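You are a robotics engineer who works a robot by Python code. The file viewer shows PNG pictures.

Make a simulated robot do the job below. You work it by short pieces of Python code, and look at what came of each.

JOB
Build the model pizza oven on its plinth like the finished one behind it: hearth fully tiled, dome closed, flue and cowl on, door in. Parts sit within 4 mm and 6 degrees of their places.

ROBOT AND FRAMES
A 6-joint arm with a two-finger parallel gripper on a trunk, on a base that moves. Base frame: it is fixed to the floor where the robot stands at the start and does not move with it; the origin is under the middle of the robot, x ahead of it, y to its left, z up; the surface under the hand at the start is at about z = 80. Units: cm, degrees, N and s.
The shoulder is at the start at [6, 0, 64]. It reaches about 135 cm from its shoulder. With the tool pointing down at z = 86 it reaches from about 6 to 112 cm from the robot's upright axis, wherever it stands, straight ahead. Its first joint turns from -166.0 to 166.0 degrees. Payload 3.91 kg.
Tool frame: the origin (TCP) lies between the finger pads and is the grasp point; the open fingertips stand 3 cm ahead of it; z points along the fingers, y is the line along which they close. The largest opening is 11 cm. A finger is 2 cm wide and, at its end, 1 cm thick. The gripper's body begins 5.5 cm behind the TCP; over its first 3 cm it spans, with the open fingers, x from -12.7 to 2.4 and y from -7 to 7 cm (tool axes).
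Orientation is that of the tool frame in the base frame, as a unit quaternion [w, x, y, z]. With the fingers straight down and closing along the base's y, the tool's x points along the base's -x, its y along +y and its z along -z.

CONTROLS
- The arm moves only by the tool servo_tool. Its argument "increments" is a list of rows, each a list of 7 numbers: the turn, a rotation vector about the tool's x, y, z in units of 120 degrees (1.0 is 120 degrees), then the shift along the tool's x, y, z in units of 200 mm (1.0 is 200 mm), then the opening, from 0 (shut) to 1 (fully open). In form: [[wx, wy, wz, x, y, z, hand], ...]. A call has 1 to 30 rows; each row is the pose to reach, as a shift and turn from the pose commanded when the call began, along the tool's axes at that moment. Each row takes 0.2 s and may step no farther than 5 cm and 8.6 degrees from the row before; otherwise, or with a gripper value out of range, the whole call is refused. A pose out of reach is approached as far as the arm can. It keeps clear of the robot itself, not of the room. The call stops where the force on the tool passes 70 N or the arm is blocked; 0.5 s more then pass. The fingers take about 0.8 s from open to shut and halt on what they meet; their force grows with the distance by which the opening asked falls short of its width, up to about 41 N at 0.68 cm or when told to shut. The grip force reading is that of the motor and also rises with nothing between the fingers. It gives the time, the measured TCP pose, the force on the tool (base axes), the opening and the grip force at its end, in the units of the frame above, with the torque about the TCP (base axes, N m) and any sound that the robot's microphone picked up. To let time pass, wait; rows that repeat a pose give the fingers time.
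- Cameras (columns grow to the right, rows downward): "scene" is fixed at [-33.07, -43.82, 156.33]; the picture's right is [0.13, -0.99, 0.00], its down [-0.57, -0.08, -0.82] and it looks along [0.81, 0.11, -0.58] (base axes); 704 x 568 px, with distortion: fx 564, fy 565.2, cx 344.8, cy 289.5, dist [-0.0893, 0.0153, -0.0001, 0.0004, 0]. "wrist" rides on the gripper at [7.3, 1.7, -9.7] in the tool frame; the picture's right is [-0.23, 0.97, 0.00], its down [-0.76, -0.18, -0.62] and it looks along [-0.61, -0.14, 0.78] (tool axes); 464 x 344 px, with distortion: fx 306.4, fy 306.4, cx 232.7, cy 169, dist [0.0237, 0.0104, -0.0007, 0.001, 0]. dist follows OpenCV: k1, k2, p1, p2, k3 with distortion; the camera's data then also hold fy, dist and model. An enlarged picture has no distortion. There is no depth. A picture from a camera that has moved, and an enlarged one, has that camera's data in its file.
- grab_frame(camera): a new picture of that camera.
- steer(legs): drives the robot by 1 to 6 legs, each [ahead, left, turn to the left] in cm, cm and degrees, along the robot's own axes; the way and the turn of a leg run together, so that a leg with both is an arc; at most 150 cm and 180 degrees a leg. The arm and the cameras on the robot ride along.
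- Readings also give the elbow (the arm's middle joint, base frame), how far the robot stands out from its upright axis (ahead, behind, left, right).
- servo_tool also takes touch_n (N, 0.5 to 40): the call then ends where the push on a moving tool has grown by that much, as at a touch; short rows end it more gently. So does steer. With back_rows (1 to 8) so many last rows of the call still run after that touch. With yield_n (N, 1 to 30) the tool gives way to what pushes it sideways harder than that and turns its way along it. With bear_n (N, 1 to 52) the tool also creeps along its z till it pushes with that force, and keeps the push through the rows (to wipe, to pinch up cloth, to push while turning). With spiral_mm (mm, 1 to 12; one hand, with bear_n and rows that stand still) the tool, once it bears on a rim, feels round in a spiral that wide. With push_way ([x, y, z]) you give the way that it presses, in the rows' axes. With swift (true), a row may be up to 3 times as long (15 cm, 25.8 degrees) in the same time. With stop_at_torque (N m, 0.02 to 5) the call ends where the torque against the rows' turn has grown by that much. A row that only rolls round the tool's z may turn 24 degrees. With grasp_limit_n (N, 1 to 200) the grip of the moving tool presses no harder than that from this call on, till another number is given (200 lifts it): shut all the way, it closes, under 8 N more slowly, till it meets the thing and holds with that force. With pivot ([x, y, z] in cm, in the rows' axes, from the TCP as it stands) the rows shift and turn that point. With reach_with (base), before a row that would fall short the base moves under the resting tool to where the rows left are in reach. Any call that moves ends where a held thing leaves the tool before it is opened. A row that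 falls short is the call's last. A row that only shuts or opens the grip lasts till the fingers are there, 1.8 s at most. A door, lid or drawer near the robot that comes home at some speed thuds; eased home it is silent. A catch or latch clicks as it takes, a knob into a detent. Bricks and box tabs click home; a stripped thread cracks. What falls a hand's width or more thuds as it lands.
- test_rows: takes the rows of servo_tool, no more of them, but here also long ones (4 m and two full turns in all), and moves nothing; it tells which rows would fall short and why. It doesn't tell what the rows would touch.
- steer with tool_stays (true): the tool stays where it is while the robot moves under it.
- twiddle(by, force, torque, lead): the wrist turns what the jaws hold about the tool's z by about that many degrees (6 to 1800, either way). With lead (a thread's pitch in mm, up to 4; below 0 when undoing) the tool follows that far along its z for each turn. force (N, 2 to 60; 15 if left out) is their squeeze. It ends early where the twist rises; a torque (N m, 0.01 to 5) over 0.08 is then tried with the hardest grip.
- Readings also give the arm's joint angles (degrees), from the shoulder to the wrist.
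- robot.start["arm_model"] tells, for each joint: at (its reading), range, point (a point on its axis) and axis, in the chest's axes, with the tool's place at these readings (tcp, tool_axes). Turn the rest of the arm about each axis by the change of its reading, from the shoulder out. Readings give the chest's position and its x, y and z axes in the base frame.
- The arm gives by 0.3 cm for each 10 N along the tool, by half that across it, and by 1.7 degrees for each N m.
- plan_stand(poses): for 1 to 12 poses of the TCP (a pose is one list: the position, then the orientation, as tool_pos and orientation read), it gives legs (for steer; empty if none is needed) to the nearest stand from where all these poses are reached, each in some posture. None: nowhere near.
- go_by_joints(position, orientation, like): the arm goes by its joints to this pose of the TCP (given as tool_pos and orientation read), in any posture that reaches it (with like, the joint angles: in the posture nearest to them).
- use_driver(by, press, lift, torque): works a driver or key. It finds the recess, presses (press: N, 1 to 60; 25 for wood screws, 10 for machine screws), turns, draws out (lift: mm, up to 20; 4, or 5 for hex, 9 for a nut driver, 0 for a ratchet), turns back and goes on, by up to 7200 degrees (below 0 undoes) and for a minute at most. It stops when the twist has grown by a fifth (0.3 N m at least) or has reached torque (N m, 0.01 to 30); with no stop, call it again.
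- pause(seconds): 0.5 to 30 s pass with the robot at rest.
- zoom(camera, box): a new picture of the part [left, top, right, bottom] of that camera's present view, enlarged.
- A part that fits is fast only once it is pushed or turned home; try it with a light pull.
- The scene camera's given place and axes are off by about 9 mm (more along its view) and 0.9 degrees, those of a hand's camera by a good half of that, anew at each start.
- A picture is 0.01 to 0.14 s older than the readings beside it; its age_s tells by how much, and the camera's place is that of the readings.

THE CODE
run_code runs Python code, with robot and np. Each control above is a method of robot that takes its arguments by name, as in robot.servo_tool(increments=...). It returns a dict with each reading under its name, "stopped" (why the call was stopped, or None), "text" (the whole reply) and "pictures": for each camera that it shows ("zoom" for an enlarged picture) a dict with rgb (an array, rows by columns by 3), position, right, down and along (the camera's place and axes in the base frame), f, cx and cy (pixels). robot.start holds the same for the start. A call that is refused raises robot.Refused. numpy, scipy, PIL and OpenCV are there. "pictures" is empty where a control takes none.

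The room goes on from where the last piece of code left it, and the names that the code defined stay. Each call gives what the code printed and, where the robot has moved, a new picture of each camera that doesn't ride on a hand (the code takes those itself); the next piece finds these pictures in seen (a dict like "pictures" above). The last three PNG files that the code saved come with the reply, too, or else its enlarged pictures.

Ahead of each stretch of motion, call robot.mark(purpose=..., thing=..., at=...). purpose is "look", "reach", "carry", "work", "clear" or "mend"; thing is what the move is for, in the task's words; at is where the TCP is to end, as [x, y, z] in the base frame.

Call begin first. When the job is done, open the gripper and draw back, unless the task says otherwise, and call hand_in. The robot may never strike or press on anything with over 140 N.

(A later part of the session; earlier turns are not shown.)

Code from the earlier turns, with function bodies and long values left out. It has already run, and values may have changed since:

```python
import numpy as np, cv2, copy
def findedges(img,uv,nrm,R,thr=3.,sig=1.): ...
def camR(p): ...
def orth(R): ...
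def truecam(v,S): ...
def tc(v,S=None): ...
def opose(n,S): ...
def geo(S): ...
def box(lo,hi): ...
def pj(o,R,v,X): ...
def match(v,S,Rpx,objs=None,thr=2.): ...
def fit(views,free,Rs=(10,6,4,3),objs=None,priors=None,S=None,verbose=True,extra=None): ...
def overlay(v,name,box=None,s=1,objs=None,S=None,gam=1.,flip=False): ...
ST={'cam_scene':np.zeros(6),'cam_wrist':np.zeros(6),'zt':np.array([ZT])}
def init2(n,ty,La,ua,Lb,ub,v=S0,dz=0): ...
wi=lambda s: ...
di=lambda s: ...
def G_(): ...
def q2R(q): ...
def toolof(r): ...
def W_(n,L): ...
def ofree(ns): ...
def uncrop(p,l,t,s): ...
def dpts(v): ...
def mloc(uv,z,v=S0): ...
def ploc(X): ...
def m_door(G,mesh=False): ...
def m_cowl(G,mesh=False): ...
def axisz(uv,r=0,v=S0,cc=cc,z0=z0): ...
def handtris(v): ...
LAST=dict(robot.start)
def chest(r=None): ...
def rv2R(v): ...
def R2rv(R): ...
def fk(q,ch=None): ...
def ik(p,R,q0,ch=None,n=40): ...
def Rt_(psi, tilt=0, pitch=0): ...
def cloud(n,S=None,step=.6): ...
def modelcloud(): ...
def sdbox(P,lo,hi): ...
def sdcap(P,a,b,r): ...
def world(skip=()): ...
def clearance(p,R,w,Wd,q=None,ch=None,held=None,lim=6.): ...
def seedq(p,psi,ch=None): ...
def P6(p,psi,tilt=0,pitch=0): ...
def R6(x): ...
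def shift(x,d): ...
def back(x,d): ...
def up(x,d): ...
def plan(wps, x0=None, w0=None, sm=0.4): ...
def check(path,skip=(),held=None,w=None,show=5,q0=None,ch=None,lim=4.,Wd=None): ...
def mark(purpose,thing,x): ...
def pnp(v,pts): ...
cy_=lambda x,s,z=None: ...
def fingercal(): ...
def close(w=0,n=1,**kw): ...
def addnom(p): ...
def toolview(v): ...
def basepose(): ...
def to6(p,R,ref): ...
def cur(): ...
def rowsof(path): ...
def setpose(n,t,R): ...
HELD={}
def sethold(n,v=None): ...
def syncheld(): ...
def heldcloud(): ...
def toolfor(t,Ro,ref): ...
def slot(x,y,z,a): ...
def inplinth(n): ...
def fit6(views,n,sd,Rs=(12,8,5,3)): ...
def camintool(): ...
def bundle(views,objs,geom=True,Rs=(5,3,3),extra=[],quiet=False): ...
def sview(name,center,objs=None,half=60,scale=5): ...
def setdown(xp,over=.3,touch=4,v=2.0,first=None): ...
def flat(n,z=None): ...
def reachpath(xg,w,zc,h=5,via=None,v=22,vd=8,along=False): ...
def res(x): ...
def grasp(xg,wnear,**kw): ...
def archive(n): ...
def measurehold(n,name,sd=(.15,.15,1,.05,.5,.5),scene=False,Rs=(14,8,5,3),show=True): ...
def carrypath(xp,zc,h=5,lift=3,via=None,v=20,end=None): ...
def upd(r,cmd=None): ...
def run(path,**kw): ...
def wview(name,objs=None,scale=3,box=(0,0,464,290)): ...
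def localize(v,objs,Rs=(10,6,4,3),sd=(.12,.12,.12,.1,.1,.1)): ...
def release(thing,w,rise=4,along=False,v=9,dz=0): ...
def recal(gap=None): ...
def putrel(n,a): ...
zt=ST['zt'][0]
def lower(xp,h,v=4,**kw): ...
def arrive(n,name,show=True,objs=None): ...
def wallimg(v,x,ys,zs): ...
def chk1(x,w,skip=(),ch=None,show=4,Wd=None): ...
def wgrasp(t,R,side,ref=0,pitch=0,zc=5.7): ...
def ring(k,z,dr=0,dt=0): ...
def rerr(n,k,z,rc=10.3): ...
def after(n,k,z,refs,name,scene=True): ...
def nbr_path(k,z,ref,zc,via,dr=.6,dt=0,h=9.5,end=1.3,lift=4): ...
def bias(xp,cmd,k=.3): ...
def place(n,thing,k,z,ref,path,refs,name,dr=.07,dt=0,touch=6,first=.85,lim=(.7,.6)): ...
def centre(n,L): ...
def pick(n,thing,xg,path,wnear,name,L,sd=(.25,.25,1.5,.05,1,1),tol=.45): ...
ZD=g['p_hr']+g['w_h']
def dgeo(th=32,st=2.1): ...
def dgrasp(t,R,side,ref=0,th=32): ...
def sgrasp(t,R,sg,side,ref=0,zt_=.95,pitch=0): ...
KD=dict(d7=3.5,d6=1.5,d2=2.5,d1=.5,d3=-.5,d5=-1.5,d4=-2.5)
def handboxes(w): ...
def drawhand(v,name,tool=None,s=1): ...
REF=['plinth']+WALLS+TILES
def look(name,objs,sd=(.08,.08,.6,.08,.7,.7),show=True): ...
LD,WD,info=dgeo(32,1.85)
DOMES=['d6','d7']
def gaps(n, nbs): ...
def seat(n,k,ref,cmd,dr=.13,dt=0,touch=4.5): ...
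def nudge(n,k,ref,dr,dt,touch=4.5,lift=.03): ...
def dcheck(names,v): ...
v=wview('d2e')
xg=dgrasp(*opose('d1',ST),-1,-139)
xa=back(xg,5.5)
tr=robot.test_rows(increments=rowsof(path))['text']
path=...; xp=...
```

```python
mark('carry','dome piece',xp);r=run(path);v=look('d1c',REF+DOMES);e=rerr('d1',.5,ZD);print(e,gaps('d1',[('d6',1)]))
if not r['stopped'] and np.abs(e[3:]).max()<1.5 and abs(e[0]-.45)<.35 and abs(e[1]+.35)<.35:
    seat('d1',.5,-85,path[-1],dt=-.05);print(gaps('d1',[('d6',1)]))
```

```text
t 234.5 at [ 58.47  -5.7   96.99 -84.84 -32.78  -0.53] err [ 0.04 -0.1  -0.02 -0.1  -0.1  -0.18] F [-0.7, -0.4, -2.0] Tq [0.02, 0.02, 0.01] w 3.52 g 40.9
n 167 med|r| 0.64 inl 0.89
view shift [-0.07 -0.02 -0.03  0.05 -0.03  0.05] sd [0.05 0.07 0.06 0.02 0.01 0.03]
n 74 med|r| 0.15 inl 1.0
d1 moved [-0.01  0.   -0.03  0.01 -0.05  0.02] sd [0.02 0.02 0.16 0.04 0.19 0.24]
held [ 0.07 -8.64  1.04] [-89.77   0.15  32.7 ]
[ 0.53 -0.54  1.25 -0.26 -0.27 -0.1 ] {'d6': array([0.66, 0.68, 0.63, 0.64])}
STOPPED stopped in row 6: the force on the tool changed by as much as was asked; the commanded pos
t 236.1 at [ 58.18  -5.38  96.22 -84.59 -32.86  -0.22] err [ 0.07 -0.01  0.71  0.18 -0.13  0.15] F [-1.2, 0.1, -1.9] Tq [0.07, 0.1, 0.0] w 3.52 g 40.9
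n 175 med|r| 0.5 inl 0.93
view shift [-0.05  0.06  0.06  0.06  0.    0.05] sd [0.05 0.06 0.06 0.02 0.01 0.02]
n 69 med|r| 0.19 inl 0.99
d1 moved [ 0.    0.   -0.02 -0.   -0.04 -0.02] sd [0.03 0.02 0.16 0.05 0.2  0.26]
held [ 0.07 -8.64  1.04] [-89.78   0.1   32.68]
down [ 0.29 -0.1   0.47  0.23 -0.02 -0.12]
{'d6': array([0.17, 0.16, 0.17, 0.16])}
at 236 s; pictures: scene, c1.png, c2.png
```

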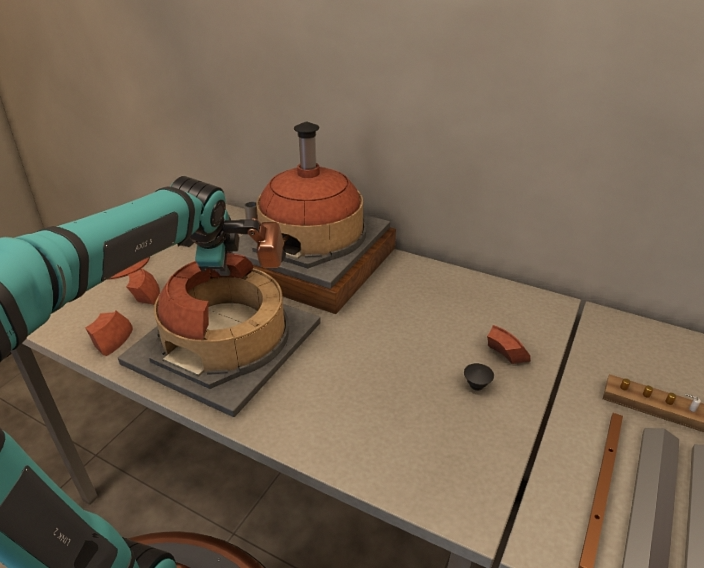

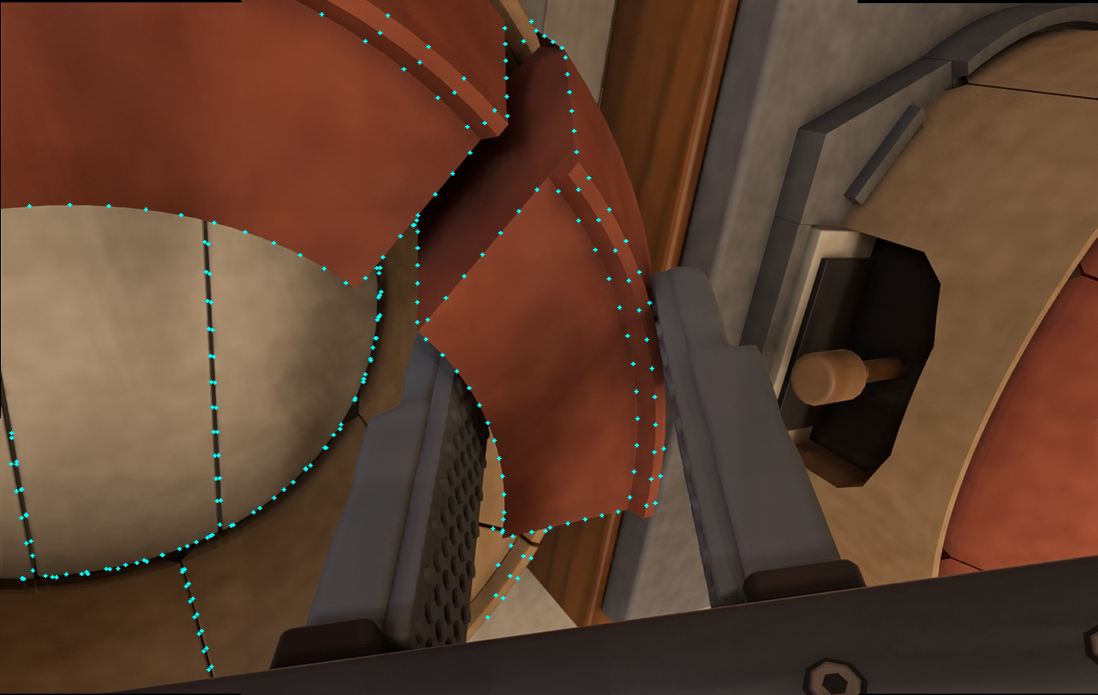

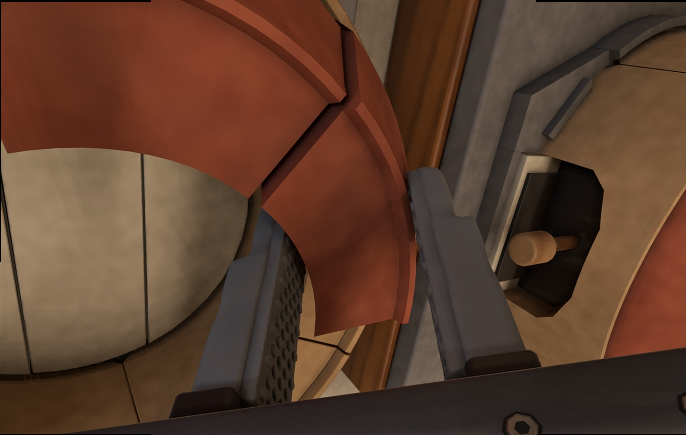

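```python
import inspect
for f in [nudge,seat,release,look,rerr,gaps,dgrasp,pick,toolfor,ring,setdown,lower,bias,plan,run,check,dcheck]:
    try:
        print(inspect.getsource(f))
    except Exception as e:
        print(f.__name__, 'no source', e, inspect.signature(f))
print(cur(), HELD.keys() if hasattr(HELD,'keys') else HELD)
```

```text
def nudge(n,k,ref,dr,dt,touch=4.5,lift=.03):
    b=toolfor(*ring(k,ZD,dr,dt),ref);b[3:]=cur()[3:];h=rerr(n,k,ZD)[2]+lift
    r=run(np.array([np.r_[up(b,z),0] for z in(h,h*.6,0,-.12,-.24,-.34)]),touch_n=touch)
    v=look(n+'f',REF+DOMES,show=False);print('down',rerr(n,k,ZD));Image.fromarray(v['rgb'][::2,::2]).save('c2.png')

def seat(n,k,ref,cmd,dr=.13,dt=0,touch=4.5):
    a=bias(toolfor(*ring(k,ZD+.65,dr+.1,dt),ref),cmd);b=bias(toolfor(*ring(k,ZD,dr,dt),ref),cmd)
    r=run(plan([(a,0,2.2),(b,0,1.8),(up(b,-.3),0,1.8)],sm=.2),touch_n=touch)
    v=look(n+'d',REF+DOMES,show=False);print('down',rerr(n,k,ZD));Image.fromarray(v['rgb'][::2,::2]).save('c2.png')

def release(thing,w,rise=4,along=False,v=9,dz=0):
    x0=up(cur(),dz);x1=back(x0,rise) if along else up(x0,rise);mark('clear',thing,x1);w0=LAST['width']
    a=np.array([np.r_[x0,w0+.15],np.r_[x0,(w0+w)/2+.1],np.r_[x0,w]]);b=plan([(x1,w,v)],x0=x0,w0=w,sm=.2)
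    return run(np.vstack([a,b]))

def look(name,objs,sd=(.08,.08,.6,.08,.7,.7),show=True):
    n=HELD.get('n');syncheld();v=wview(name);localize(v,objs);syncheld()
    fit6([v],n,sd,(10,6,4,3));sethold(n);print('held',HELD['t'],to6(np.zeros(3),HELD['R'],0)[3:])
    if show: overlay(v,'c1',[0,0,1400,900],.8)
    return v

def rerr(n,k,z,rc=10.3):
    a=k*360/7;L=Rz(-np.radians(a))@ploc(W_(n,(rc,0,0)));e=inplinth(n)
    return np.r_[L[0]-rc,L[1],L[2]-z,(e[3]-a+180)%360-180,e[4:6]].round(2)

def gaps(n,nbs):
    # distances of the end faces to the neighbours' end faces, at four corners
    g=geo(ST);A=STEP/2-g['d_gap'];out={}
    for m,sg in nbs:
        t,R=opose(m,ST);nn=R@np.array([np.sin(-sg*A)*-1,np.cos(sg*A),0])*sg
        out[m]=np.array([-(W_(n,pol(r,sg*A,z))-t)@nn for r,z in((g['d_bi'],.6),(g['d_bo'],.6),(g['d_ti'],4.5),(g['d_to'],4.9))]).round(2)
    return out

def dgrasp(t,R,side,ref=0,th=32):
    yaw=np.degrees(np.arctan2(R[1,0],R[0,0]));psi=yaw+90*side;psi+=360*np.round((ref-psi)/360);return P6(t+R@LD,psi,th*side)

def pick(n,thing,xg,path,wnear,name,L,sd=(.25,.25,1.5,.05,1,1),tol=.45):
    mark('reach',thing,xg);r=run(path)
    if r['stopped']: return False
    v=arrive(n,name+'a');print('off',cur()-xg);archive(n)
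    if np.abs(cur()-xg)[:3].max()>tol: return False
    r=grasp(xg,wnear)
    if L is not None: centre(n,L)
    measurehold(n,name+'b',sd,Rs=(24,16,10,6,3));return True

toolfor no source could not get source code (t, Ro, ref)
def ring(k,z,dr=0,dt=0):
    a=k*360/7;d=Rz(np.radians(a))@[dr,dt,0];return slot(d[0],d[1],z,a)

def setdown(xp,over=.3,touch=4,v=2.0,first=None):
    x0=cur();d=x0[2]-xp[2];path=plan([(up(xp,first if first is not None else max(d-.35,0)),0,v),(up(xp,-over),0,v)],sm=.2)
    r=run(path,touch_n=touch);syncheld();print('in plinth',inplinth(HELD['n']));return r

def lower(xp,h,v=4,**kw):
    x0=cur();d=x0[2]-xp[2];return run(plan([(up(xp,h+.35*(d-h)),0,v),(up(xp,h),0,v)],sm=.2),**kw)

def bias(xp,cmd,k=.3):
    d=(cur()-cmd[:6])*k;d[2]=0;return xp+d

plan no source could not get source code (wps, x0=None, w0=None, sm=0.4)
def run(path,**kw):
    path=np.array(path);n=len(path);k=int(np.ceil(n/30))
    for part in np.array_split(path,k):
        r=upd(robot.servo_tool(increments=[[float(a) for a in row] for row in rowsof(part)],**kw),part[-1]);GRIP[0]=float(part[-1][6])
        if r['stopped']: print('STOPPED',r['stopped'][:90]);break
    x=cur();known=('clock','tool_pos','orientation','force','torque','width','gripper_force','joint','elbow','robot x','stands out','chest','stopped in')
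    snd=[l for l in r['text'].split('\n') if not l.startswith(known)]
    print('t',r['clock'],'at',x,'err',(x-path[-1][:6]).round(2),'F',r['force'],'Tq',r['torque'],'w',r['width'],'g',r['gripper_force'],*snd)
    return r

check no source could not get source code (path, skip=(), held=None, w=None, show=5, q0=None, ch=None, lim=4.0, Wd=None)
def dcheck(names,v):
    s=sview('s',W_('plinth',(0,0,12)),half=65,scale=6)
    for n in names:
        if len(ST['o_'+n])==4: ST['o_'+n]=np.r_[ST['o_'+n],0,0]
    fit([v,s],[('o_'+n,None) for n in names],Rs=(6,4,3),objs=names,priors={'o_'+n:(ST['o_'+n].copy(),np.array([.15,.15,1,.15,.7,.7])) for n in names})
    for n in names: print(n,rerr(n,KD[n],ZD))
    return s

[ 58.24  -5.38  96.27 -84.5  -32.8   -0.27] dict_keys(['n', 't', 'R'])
at 236 s; pictures: none, as the robot has not moved
```

```python
print(rerr('d1',.5,ZD))
mark('carry','dome piece',toolfor(*ring(.5,ZD,.06,-.05),-85))
nudge('d1',.5,-85,dr=.06,dt=-.05,lift=.08)
print(gaps('d1',[('d6',+1)]))
```

```text
[ 0.29 -0.1   0.47  0.23 -0.02 -0.12]
STOPPED stopped in row 6: the force on the tool changed by as much as was asked; the commanded pos
t 237.9 at [ 57.87  -5.31  95.74 -84.29 -32.83  -0.27] err [-0.15  0.02  0.28  0.21 -0.03  0.01] F [-0.2, 1.8, -3.1] Tq [0.04, 0.05, 0.03] w 3.52 g 40.9
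n 183 med|r| 0.38 inl 0.91
view shift [-0.01 -0.    0.06  0.02 -0.05  0.12] sd [0.04 0.05 0.05 0.01 0.01 0.01]
n 58 med|r| 0.18 inl 1.0
d1 moved [-0.    0.01  0.01  0.    0.04 -0.02] sd [0.03 0.03 0.2  0.05 0.26 0.33]
held [ 0.08 -8.64  1.04] [-89.76   0.14  32.66]
down [-0.05 -0.03  0.07  0.51  0.01 -0.17]
{'d6': array([-0.04, -0.07, -0.02, -0.05])}
at 238 s; pictures: scene, c2.png
```

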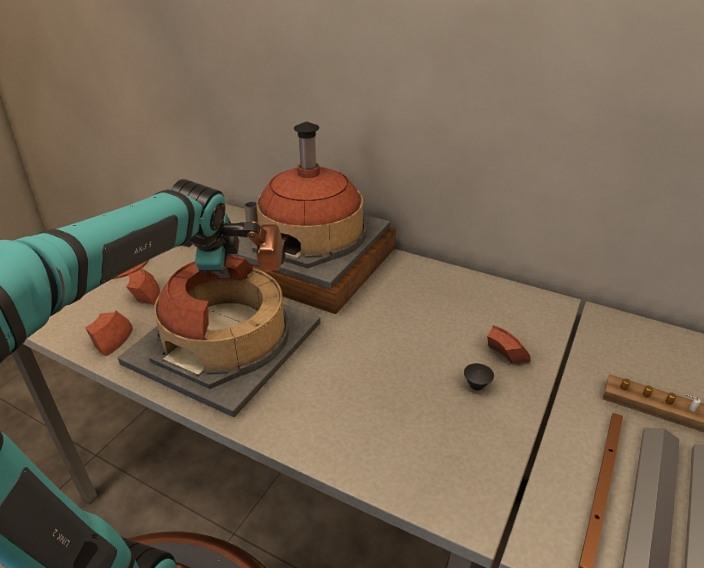

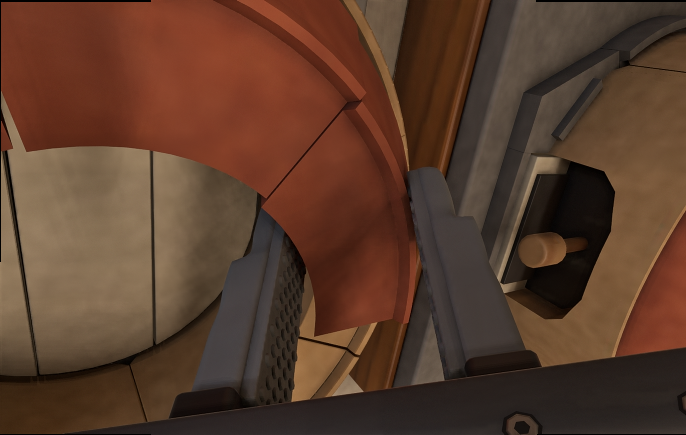

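```python
release('dome piece',5.0,5,along=True)
flat('d1',ZD);HELD.clear();v=wview('d1e');localize(v,REF);DOMES.append('d1');s=dcheck(DOMES,v)
for n in DOMES: flat(n,ZD)
overlay(v,'c1',[0,0,1400,900],.7)
for n in ['d3','d4','d5','cap','flue','cowl','door']: print(n,ST['o_'+n])
```

```text
t 240.2 at [ 55.33  -5.52 100.03 -84.64 -32.79  -0.21] err [ 0.13  0.1  -0.03 -0.41  0.04  0.07] F [-0.4, -0.4, 0.3] Tq [-0.01, 0.0, 0.02] w 5.04 g 0.1
n 246 med|r| 0.4 inl 0.89
view shift [-0.03  0.02 -0.06 -0.05 -0.01  0.03] sd [0.09 0.08 0.06 0.04 0.04 0.02]
n 390 med|r| 0.25 inl 0.96
d6 [ 0.12 -0.03  0.02  0.49 -0.18  0.06]
d7 [ 0.07  0.02  0.02  0.43  0.13 -0.07]
d2 [ 0.13  0.08  0.03  0.94  0.17 -0.05]
d1 [ 0.01  0.01  0.01  0.52 -0.11 -0.13]
d3 [ 49.07 -56.76 -47.8    0.  ]
d4 [  49.89   26.97 -100.5     0.  ]
d5 [ 61.89  25.96 -69.82   0.  ]
cap [77.98 32.1   0.    0.  ]
flue [95.13 -0.12  0.    0.  ]
cowl [ 44.81 -56.93   0.     0.  ]
door [90.63 17.26 75.36  0.  ]
at 240 s; pictures: scene, c1.png
```

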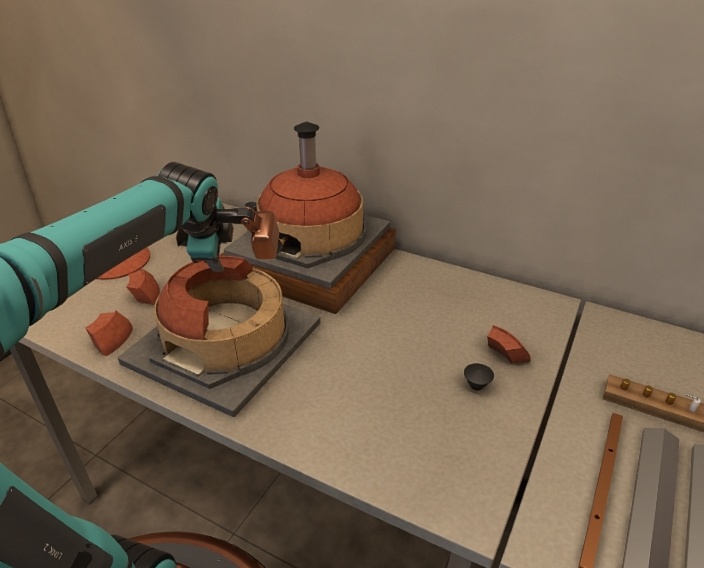

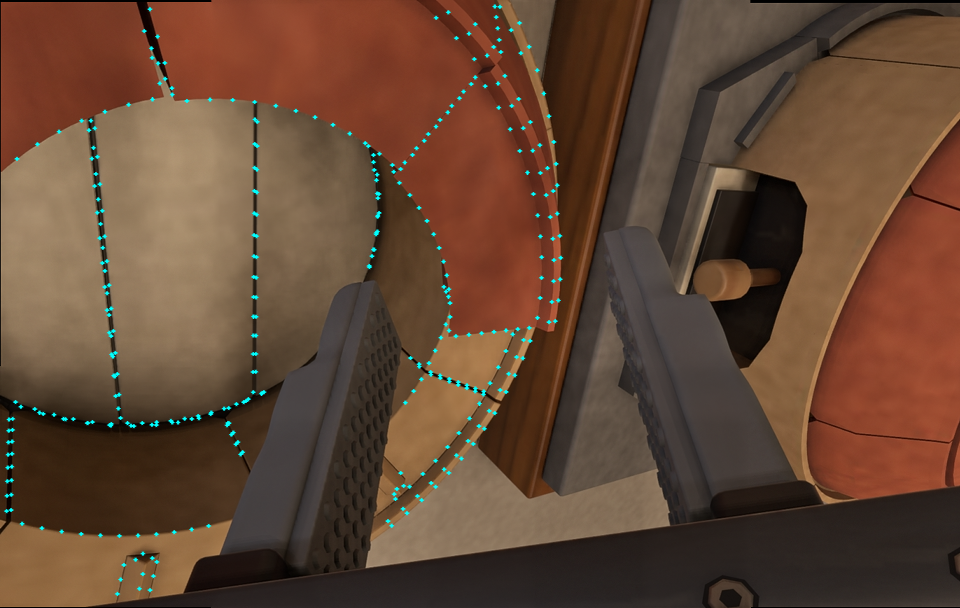

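```python
n='d3'
print(opose(n,ST), LD, W_(n,LD))
xg=dgrasp(*opose(n,ST),+1,42);xa=back(xg,5.5);print(xg,xa,cur(),LAST['joint'] if 'joint' in LAST else LAST.keys())
x0=cur()
via1=P6([55,-14,104],-60,-22)
via2=P6([52,-45,100],15,18)
path=plan([(via1,5.4,18),(via2,5.8,22),(up(xa,.6),5.8,16),(back(xg,2),5.6,10),(xg,5.4,6)]);print(len(path))
check(path)
```

```text
(array([ 49.07, -56.76,  80.04]), array([[ 0.67,  0.74,  0.  ],
       [-0.74,  0.67,  0.  ],
       [ 0.  ,  0.  ,  1.  ]])) [6.88 0.   5.66] [ 53.69 -61.86  85.7 ]
[ 53.69 -61.86  85.7   42.2   32.     0.  ] [ 51.73 -59.7   90.36  42.2   32.     0.  ] [ 55.27  -5.54 100.06 -84.67 -32.77  -0.24] dict_keys(['stopped', 'text', 'clock', 'tool_pos', 'orientation', 'force', 'torque', 'width', 'gripper_force', 'joint angles', 'elbow', 'robot x, y, heading', 'stands out', 'chest position', 'chest axes', 'pictures', 'arm_model', "joints allow a turn about the tool's z of", 'mean force', 'stopped in row 6', 'stopped in row 5', 'stopped in row 7', 'stopped in row 8'])
25
rows 25 ikerr 0.0 jmargin [111.  64.  29. 146.  30.  74.] | F+/d3 0.98@24, f+/d3 0.99@24, f-/d3 1.01@24, f+/table 1.12@24, F-/d3 1.54@24
at 240 s; pictures: none, as the robot has not moved
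```

```python
print(pick(n,'dome piece',xg,path,4.4,n,None,sd=(.3,.3,2,.2,1.5,2.5)))
```

```text
t 246.9 at [ 53.69 -61.84  85.6   42.41  31.84   0.05] err [ 0.    0.02 -0.09  0.21 -0.16  0.05] F [-0.6, -0.7, 0.4] Tq [-0.01, -0.04, 0.03] w 5.42 g 0.0
n 99 med|r| 0.15 inl 1.0
view shift [-0.   -0.    0.    0.08  0.03  0.  ] sd [0.08 0.09 0.08 0.02 0.02 0.02]
off [ 0.09  0.05 -0.09  0.21 -0.16  0.05]
t 248.7 at [ 53.58 -61.84  85.67  41.89  32.17  -0.24] err [-0.12  0.01 -0.03 -0.31  0.17 -0.24] F [0.1, 0.2, -0.1] Tq [-0.07, -0.15, 0.05] w 3.53 g 41.5 mean force: [0.64, -0.19, 0.59]
n 78 med|r| 0.22 inl 1.0
d3 moved [-0.05 -0.06  0.16  0.16 -0.11  1.05] sd [0.04 0.01 0.2  0.05 0.16 0.26]
held [0.04 8.66 1.02] [89.54 -0.09 33.22]
True
at 249 s; pictures: scene, c2.png, c1.png
```

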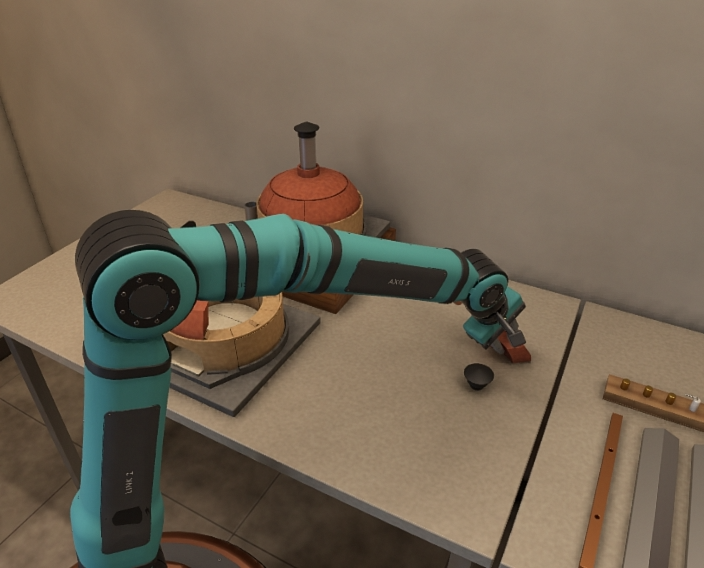

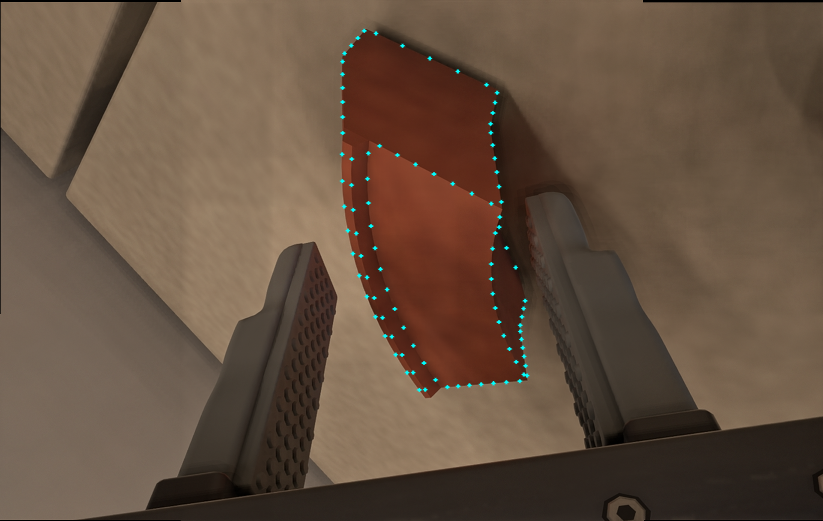

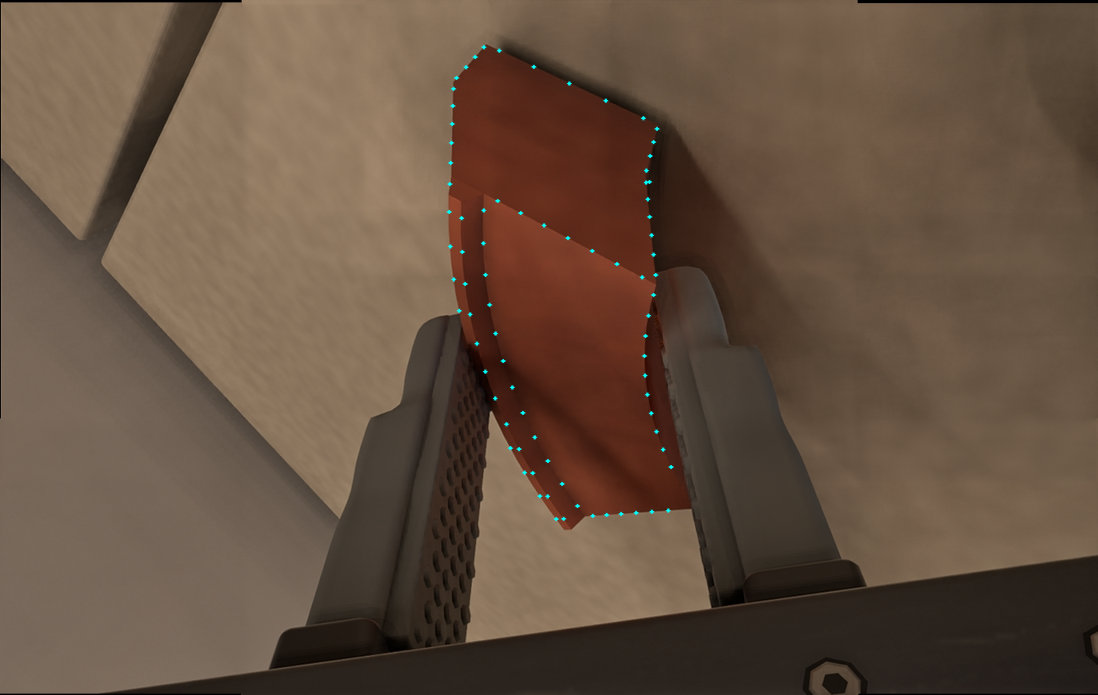

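```python
k=-.5;ref=44;KD['d3']=k
xp=toolfor(*ring(k,ZD,.4,-.35),ref);xs=toolfor(*ring(k,ZD,.5,-2.5),ref);x0=cur();print(xp,xs)
mid=(x0+xs)/2;mid[2]=99
near=xs.copy();near[:2]+= (x0[:2]-xs[:2])/np.linalg.norm(x0[:2]-xs[:2])*9;near[2]=xs[2]+4.5
path=plan([(up(x0,4),0,10),(mid,0,22),(near,0,20),(up(xs,3),0,14),(up(xp,1.2),0,6)]);print(len(path))
check(path,skip=('d3',),held=heldcloud(),w=3.5,show=8)
chk1(toolfor(*ring(k,ZD,.06,0),ref),5.0,('d3',))
```

```text
[ 55.87 -11.23  95.85  43.02  33.21  -0.39] [ 54.38 -12.79  95.85  43.02  33.21  -0.39]
20
rows 20 ikerr 0.01 jmargin [111.  66.  28. 137.  60.  73.] | held/d1 0.5@19, held/w4 0.68@19, held/w2 0.7@19, F+/d1 1.73@19, f+/d1 1.83@19, f+/table 2.08@0, body/cowl 2.6@0, f+/w4 3.48@19
rows 1 ikerr 0.0 jmargin [161.  68.  26. 136.  62. 138.] | F+/d1 1.5@0, f+/d1 1.62@0, f+/w2 2.83@0, f+/w4 2.87@0
at 249 s; pictures: none, as the robot has not moved
```

```python
mark('carry','dome piece',toolfor(*ring(k,ZD,.06,0),ref));r=run(path);cmd=path[-1]
v=look('d3c',REF+DOMES);print(rerr('d3',k,ZD),gaps('d3',[('d1',+1)]))
```

```text
t 253.4 at [ 55.99 -11.21  97.16  43.03  32.99  -0.15] err [ 0.11  0.03  0.11  0.01 -0.22  0.24] F [0.7, -0.4, -2.9] Tq [0.03, 0.03, -0.02] w 3.53 g 41.1
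n 140 med|r| 0.53 inl 0.92
view shift [ 0.04 -0.05  0.02  0.07  0.05  0.02] sd [0.09 0.09 0.07 0.03 0.03 0.03]
n 79 med|r| 0.21 inl 1.0
d3 moved [-0.01  0.    0.04  0.01 -0.02  0.02] sd [0.04 0.01 0.18 0.04 0.15 0.21]
held [0.05 8.66 1.01] [89.5  -0.09 33.23]
[ 0.44 -0.18  1.34 -0.07 -0.16  0.24] {'d1': array([0.36, 0.4 , 0.33, 0.37])}
at 253 s; pictures: scene, c1.png
```

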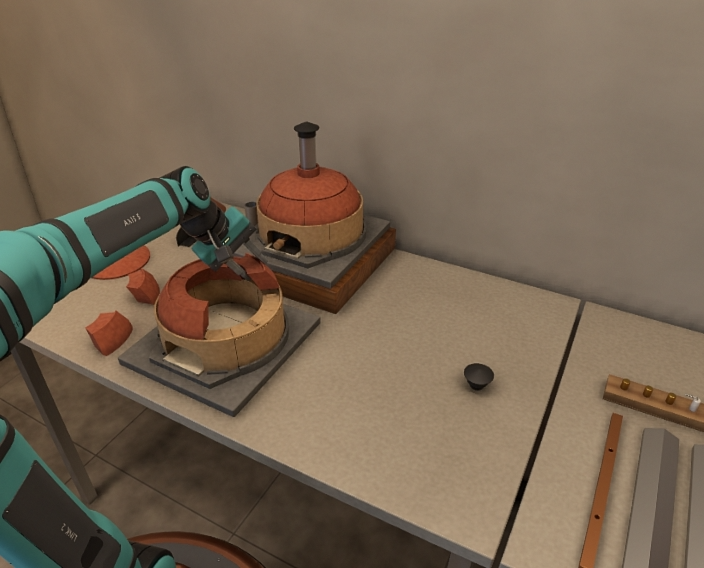

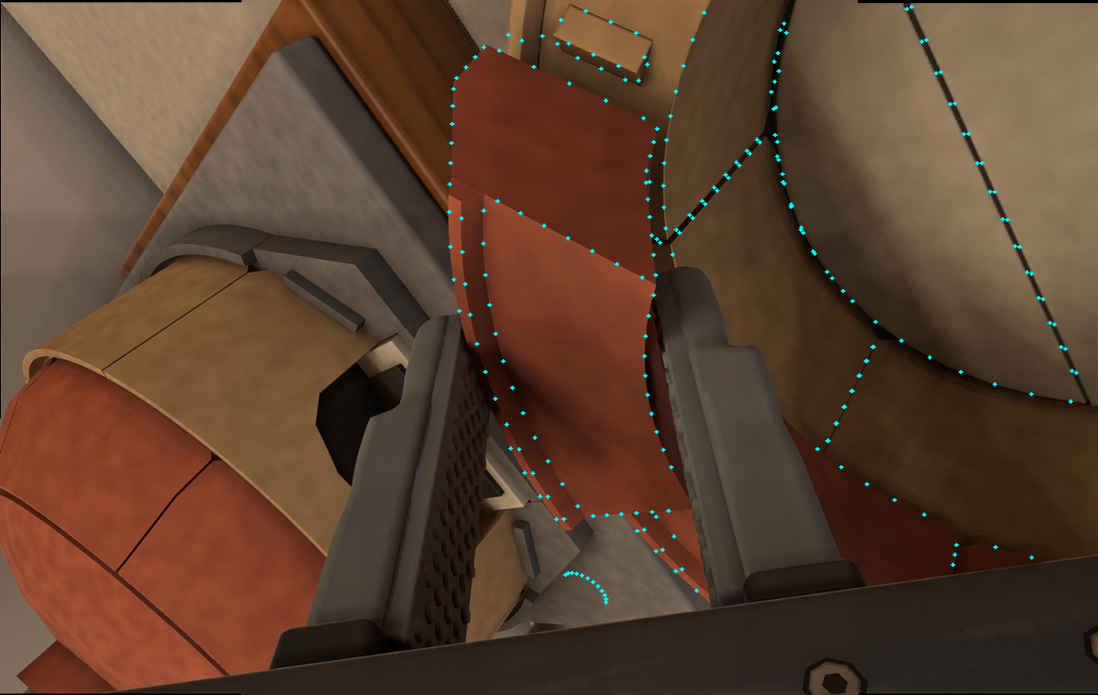

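```python
seat('d3',k,ref,cmd,dr=.04,dt=-.02);print(gaps('d3',[('d1',+1)]))
```

```text
STOPPED stopped in row 6: the force on the tool changed by as much as was asked; the commanded pos
t 255.3 at [ 55.77 -10.83  95.79  42.78  33.08  -0.47] err [-0.16 -0.1   0.24 -0.18 -0.08 -0.1 ] F [-0.3, 1.1, -2.5] Tq [0.08, 0.08, 0.01] w 3.53 g 41.0
n 119 med|r| 0.59 inl 0.94
view shift [ 0.01 -0.13  0.04  0.13  0.01  0.05] sd [0.08 0.1  0.08 0.04 0.03 0.02]
n 79 med|r| 0.2 inl 0.96
d3 moved [-0.   -0.    0.01 -0.   -0.02 -0.  ] sd [0.04 0.01 0.18 0.04 0.15 0.21]
held [0.05 8.66 1.01] [89.49 -0.1  33.23]
down [ 0.11 -0.02  0.01 -0.11  0.13  0.06]
{'d1': array([0.07, 0.12, 0.06, 0.1 ])}
at 255 s; pictures: scene, c2.png
```

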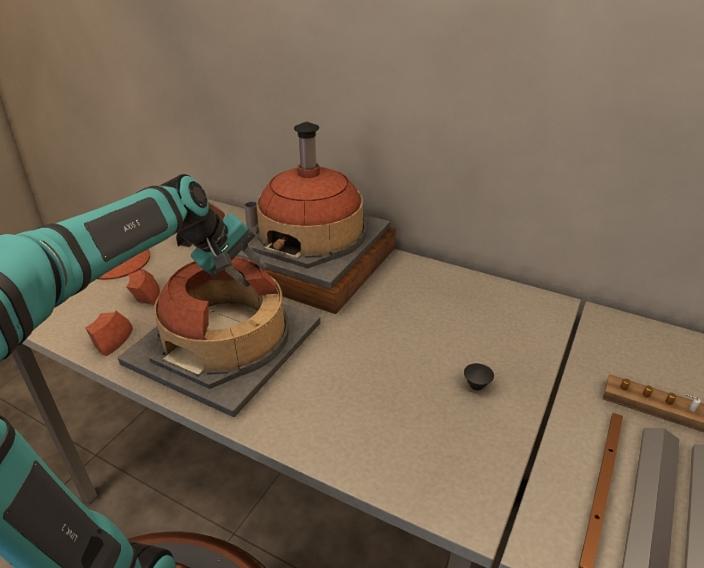

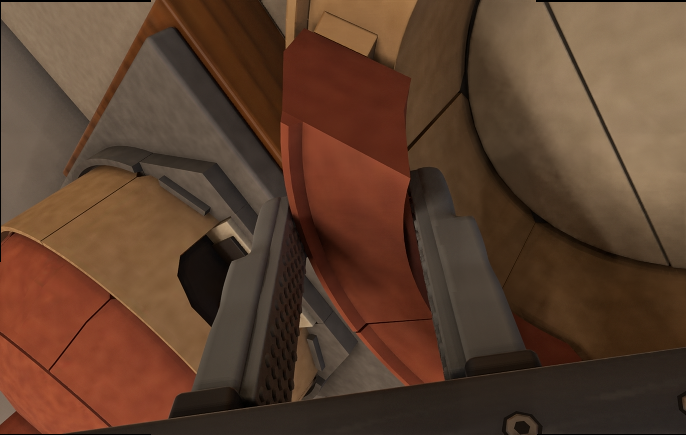

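```python
release('dome piece',5.0,5,along=True)
flat('d3',ZD);HELD.clear();v=wview('d3e');localize(v,REF);DOMES.append('d3');s=dcheck(DOMES,v)
for n in DOMES: flat(n,ZD)
overlay(v,'c1',[0,0,1400,900],.7)
n='d5'
xg=dgrasp(*opose(n,ST),+1,20);xa=back(xg,5.5);print(xg,xa,cur())
x0=cur()
via1=P6([55,-2,104],38,33)
via2=P6([58,13,101],24,32)
path=plan([(via1,5.4,16),(via2,5.8,20),(up(xa,.6),5.8,16),(back(xg,2),5.6,10),(xg,5.4,6)]);print(len(path))
check(path,show=8)
```

```text
t 257.6 at [53.94 -8.87 99.93 42.82 33.12 -0.44] err [-0.09 -0.04 -0.12  0.07 -0.04  0.15] F [0.2, -0.4, -0.1] Tq [-0.01, 0.01, -0.01] w 5.06 g 0.1
n 100 med|r| 0.67 inl 0.97
view shift [-0.   -0.07  0.05  0.06  0.06  0.07] sd [0.09 0.1  0.09 0.04 0.05 0.04]
n 544 med|r| 0.18 inl 0.97
d6 [ 0.12 -0.13  0.01 -0.18 -0.3   0.07]
d7 [ 0.06  0.01  0.01  0.43  0.11 -0.06]
d2 [ 0.12  0.08  0.04  0.94 -0.46 -0.15]
d1 [ 0.02  0.01  0.03  0.41 -0.03 -0.09]
d3 [ 0.11 -0.02  0.04 -0.02  0.14 -0.01]
[64.26 19.5  85.7  20.18 32.    0.  ] [63.26 22.23 90.36 20.18 32.    0.  ] [ 54.    -8.81 100.01  42.84  33.17  -0.5 ]
17
rows 17 ikerr 0.01 jmargin [133.  66.  30. 131.  33. 139.] | F+/d5 0.98@16, f+/d5 0.99@16, f-/d5 1.01@16, f+/table 1.12@16, F-/d5 1.54@16, F+/table 2.7@16, f+/d1 2.84@0, f+/d3 2.87@0
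at 258 s; pictures: scene, c1.png
```

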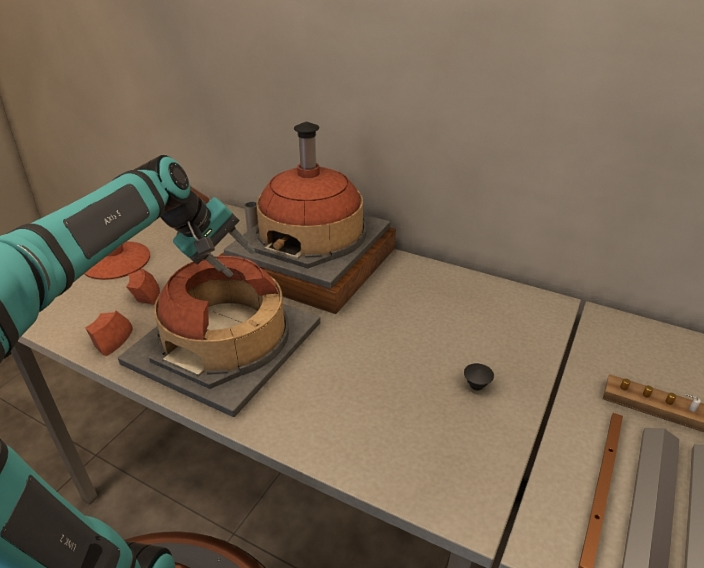

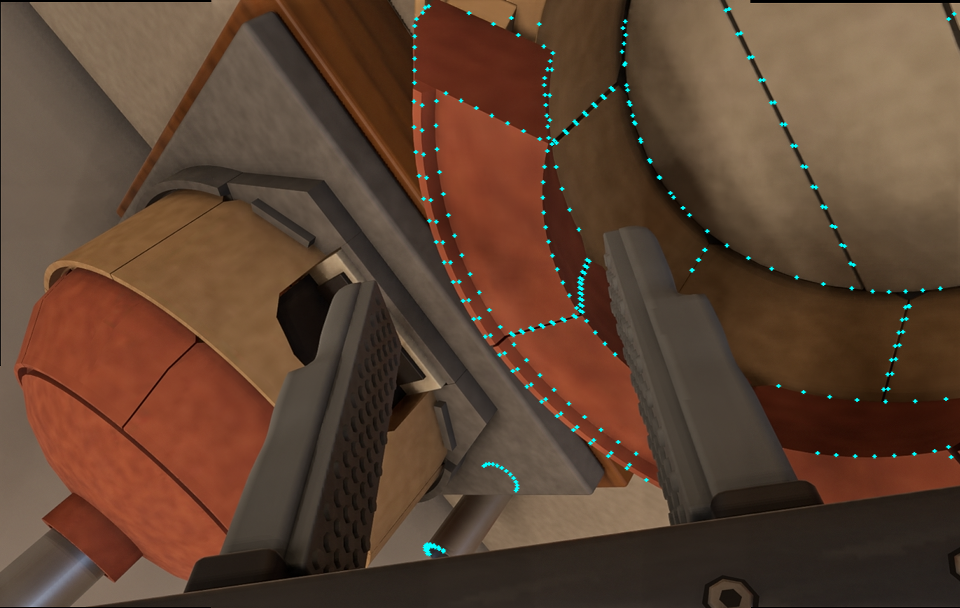

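```python
print(pick(n,'dome piece',xg,path,4.4,n,None,sd=(.3,.3,2,.2,1.5,2.5)))
k=-1.5;ref=-8;KD['d5']=k
if HELD:
    xp=toolfor(*ring(k,ZD,.4,-.35),ref);xs=toolfor(*ring(k,ZD,.5,-2.5),ref);x0=cur();print(xp,xs)
```

```text
t 262.4 at [64.12 19.48 85.53 20.23 32.19 -0.02] err [-0.14 -0.02 -0.17  0.04  0.19 -0.02] F [0.0, 0.8, 0.3] Tq [0.01, 0.03, 0.0] w 5.48 g 0.1
n 95 med|r| 0.19 inl 0.98
view shift [-0.03 -0.    0.01  0.01 -0.02 -0.01] sd [0.09 0.08 0.08 0.02 0.02 0.02]
off [-0.13 -0.04 -0.17  0.05  0.22 -0.02]
t 263.8 at [64.29 19.43 85.59 20.28 31.95  0.06] err [ 0.02 -0.06 -0.11  0.1  -0.05  0.06] F [-0.3, 0.3, 0.0] Tq [0.04, 0.02, 0.01] w 3.56 g 40.3 mean force: [0.04, 0.11, -0.07]
n 80 med|r| 0.19 inl 1.0
d5 moved [ 0.   -0.15  0.02  0.04 -0.1   0.5 ] sd [0.04 0.02 0.19 0.04 0.15 0.25]
held [0.03 8.69 1.07] [90.02 -0.07 32.45]
True
[ 49.97 -12.89  95.82  -7.85  32.45  -0.06] [ 47.83 -12.69  95.82  -7.85  32.45  -0.06]
at 264 s; pictures: scene, c2.png, c1.png
```

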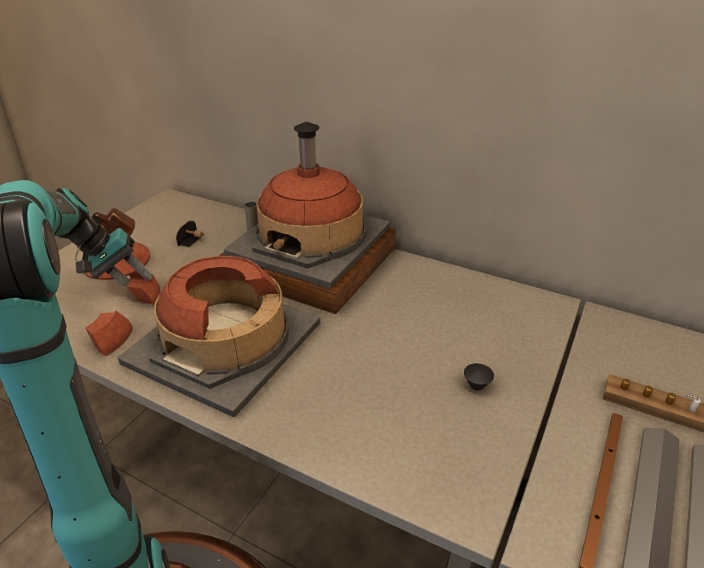

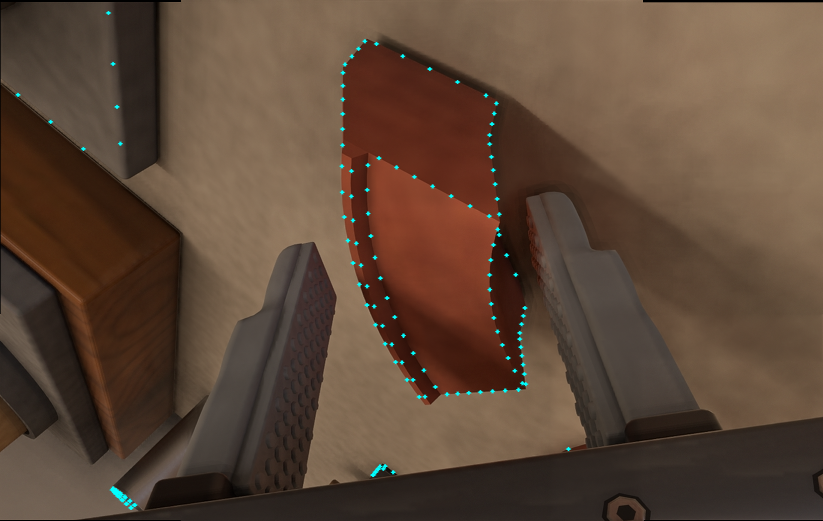

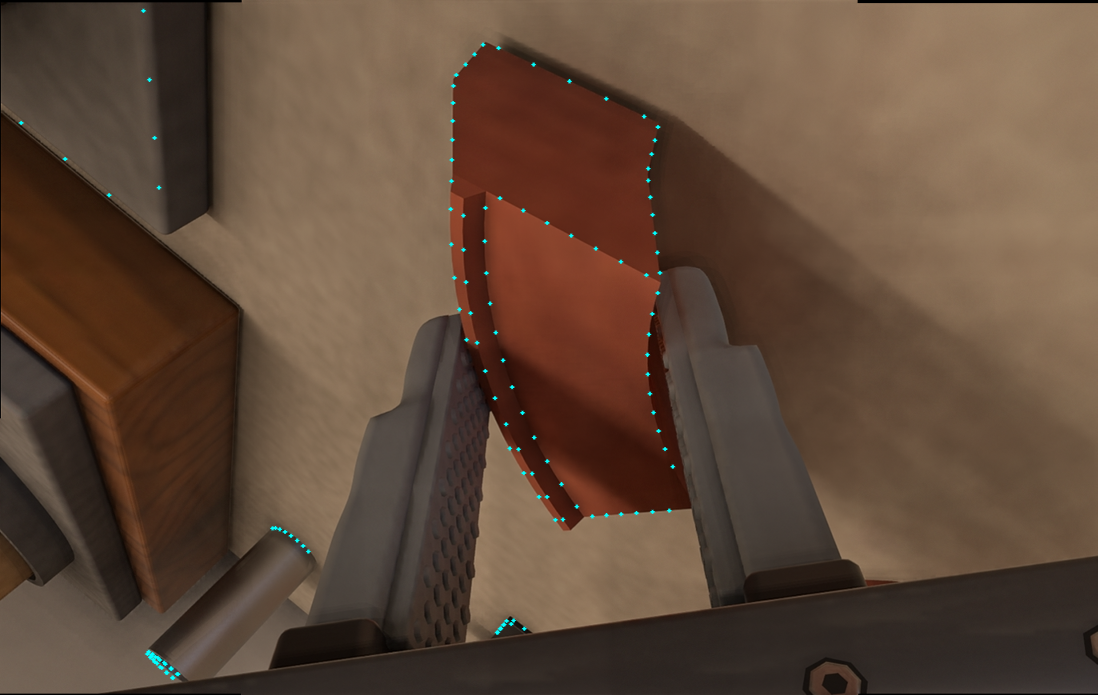

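```python
xs=toolfor(*ring(k,ZD,.6,-1.6),ref)
path=plan([(up(x0,4),0,10),(P6([62,17.5,100],15,32.3),0,20),(P6([57,9,103.8],7,32.4),0,22),(P6([50.5,-6,103.5],-5,32.4),0,20),(up(xs,5.5),0,14),(up(xs,3.2),0,10),(up(xp,1.2),0,6)]);print(len(path))
check(path,skip=('d5',),held=heldcloud(),w=3.5,show=10)
chk1(toolfor(*ring(k,ZD,.06,0),ref),5.0,('d5',))
```

```text
19
rows 19 ikerr 0.01 jmargin [136.  69.  30. 131.  24. 152.] | held/d3 0.53@18, held/w5 0.69@18, held/w4 0.7@18, F+/d3 1.76@18, f+/d3 1.86@18, f+/table 2.02@0, held/d6 2.92@9, held/d1 2.92@9, held/d2 2.95@7, held/d7 3.3@11
rows 1 ikerr 0.0 jmargin [162.  72.  30. 131.  35. 159.] | F+/d3 1.53@0, f+/d3 1.64@0, f+/w4 2.78@0, f+/w5 2.82@0
at 264 s; pictures: none, as the robot has not moved
```

```python
mark('carry','dome piece',toolfor(*ring(k,ZD,.06,0),ref));r=run(path);cmd=path[-1]
v=look('d5c',REF+DOMES);print(rerr('d5',k,ZD),gaps('d5',[('d3',+1)]))
```

```text
t 268.7 at [ 49.94 -13.01  97.07  -7.73  32.51   0.1 ] err [-0.03 -0.12  0.05  0.12  0.06  0.16] F [0.1, 0.5, -3.4] Tq [0.08, -0.03, 0.01] w 3.52 g 40.6
n 145 med|r| 0.7 inl 0.93
view shift [-0.11 -0.07  0.05  0.02 -0.05  0.1 ] sd [0.08 0.08 0.08 0.03 0.03 0.03]
n 80 med|r| 0.2 inl 1.0
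d5 moved [-0.03  0.01  0.16  0.   -0.03  0.01] sd [0.03 0.03 0.18 0.04 0.15 0.21]
held [0.06 8.69 1.06] [89.87 -0.01 32.46]
[ 0.58 -0.32  1.39  0.24 -0.08 -0.15] {'d3': array([0.58, 0.57, 0.58, 0.56])}
at 269 s; pictures: scene, c1.png
```

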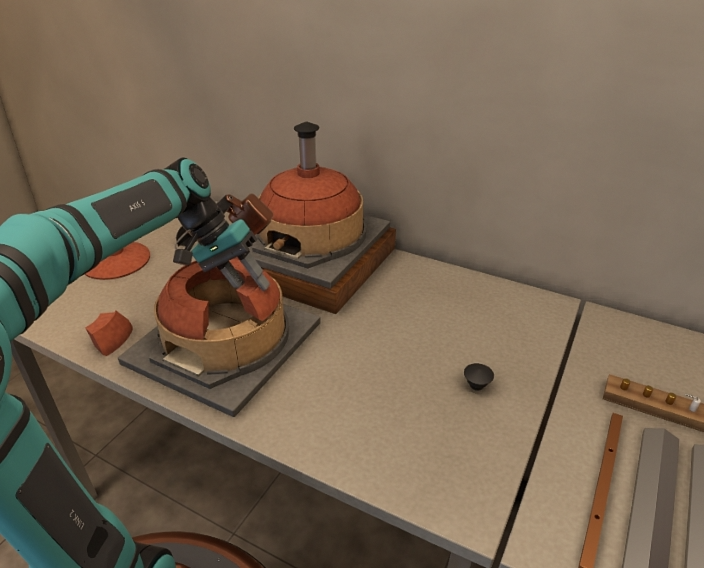

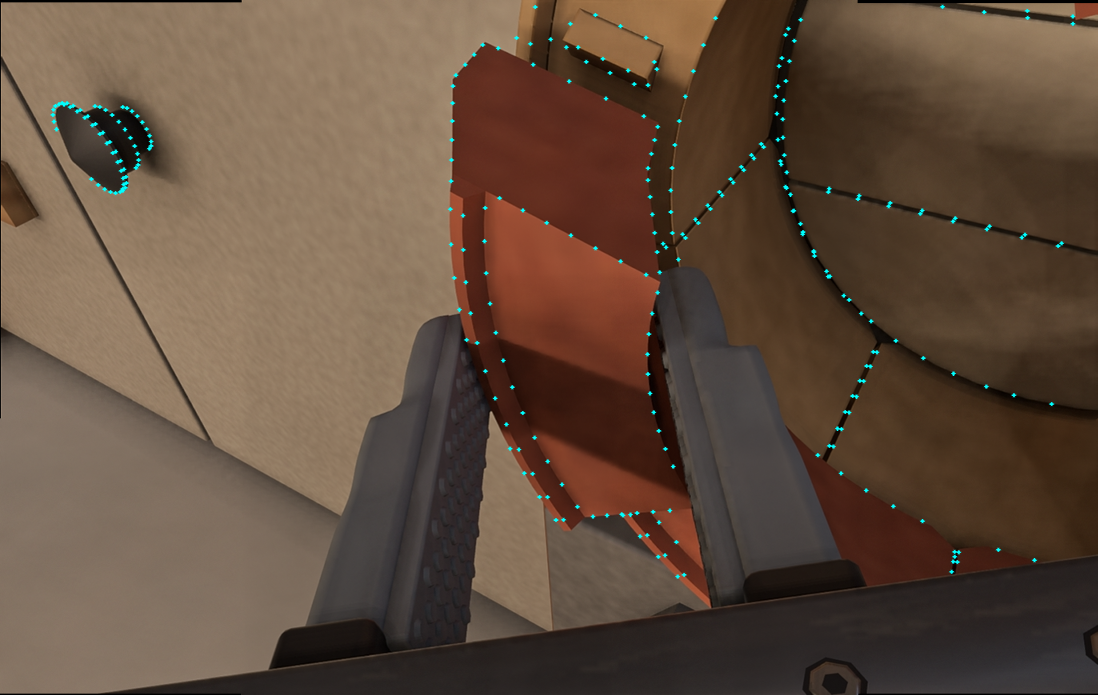

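```python
seat('d5',k,ref,cmd,dr=-.01,dt=0);print(gaps('d5',[('d3',+1)]))
```

```text
STOPPED stopped in row 6: the force on the tool changed by as much as was asked; the commanded pos
t 270.6 at [ 50.33 -12.42  95.78  -7.68  32.47   0.13] err [-0.06  0.17  0.26  0.31 -0.04  0.2 ] F [0.2, 0.7, -3.1] Tq [0.04, 0.0, -0.02] w 3.52 g 40.7
n 130 med|r| 0.81 inl 0.88
view shift [-0.08 -0.07  0.01  0.04 -0.04  0.05] sd [0.07 0.05 0.06 0.02 0.02 0.02]
n 80 med|r| 0.23 inl 1.0
d5 moved [-0.   -0.01 -0.02 -0.01 -0.05 -0.  ] sd [0.02 0.03 0.18 0.04 0.15 0.21]
held [0.06 8.69 1.07] [89.87 -0.06 32.45]
down [-0.06 -0.01  0.03  0.22 -0.15 -0.09]
{'d3': array([0.02, 0.01, 0.02, 0.  ])}
at 271 s; pictures: scene, c2.png
```

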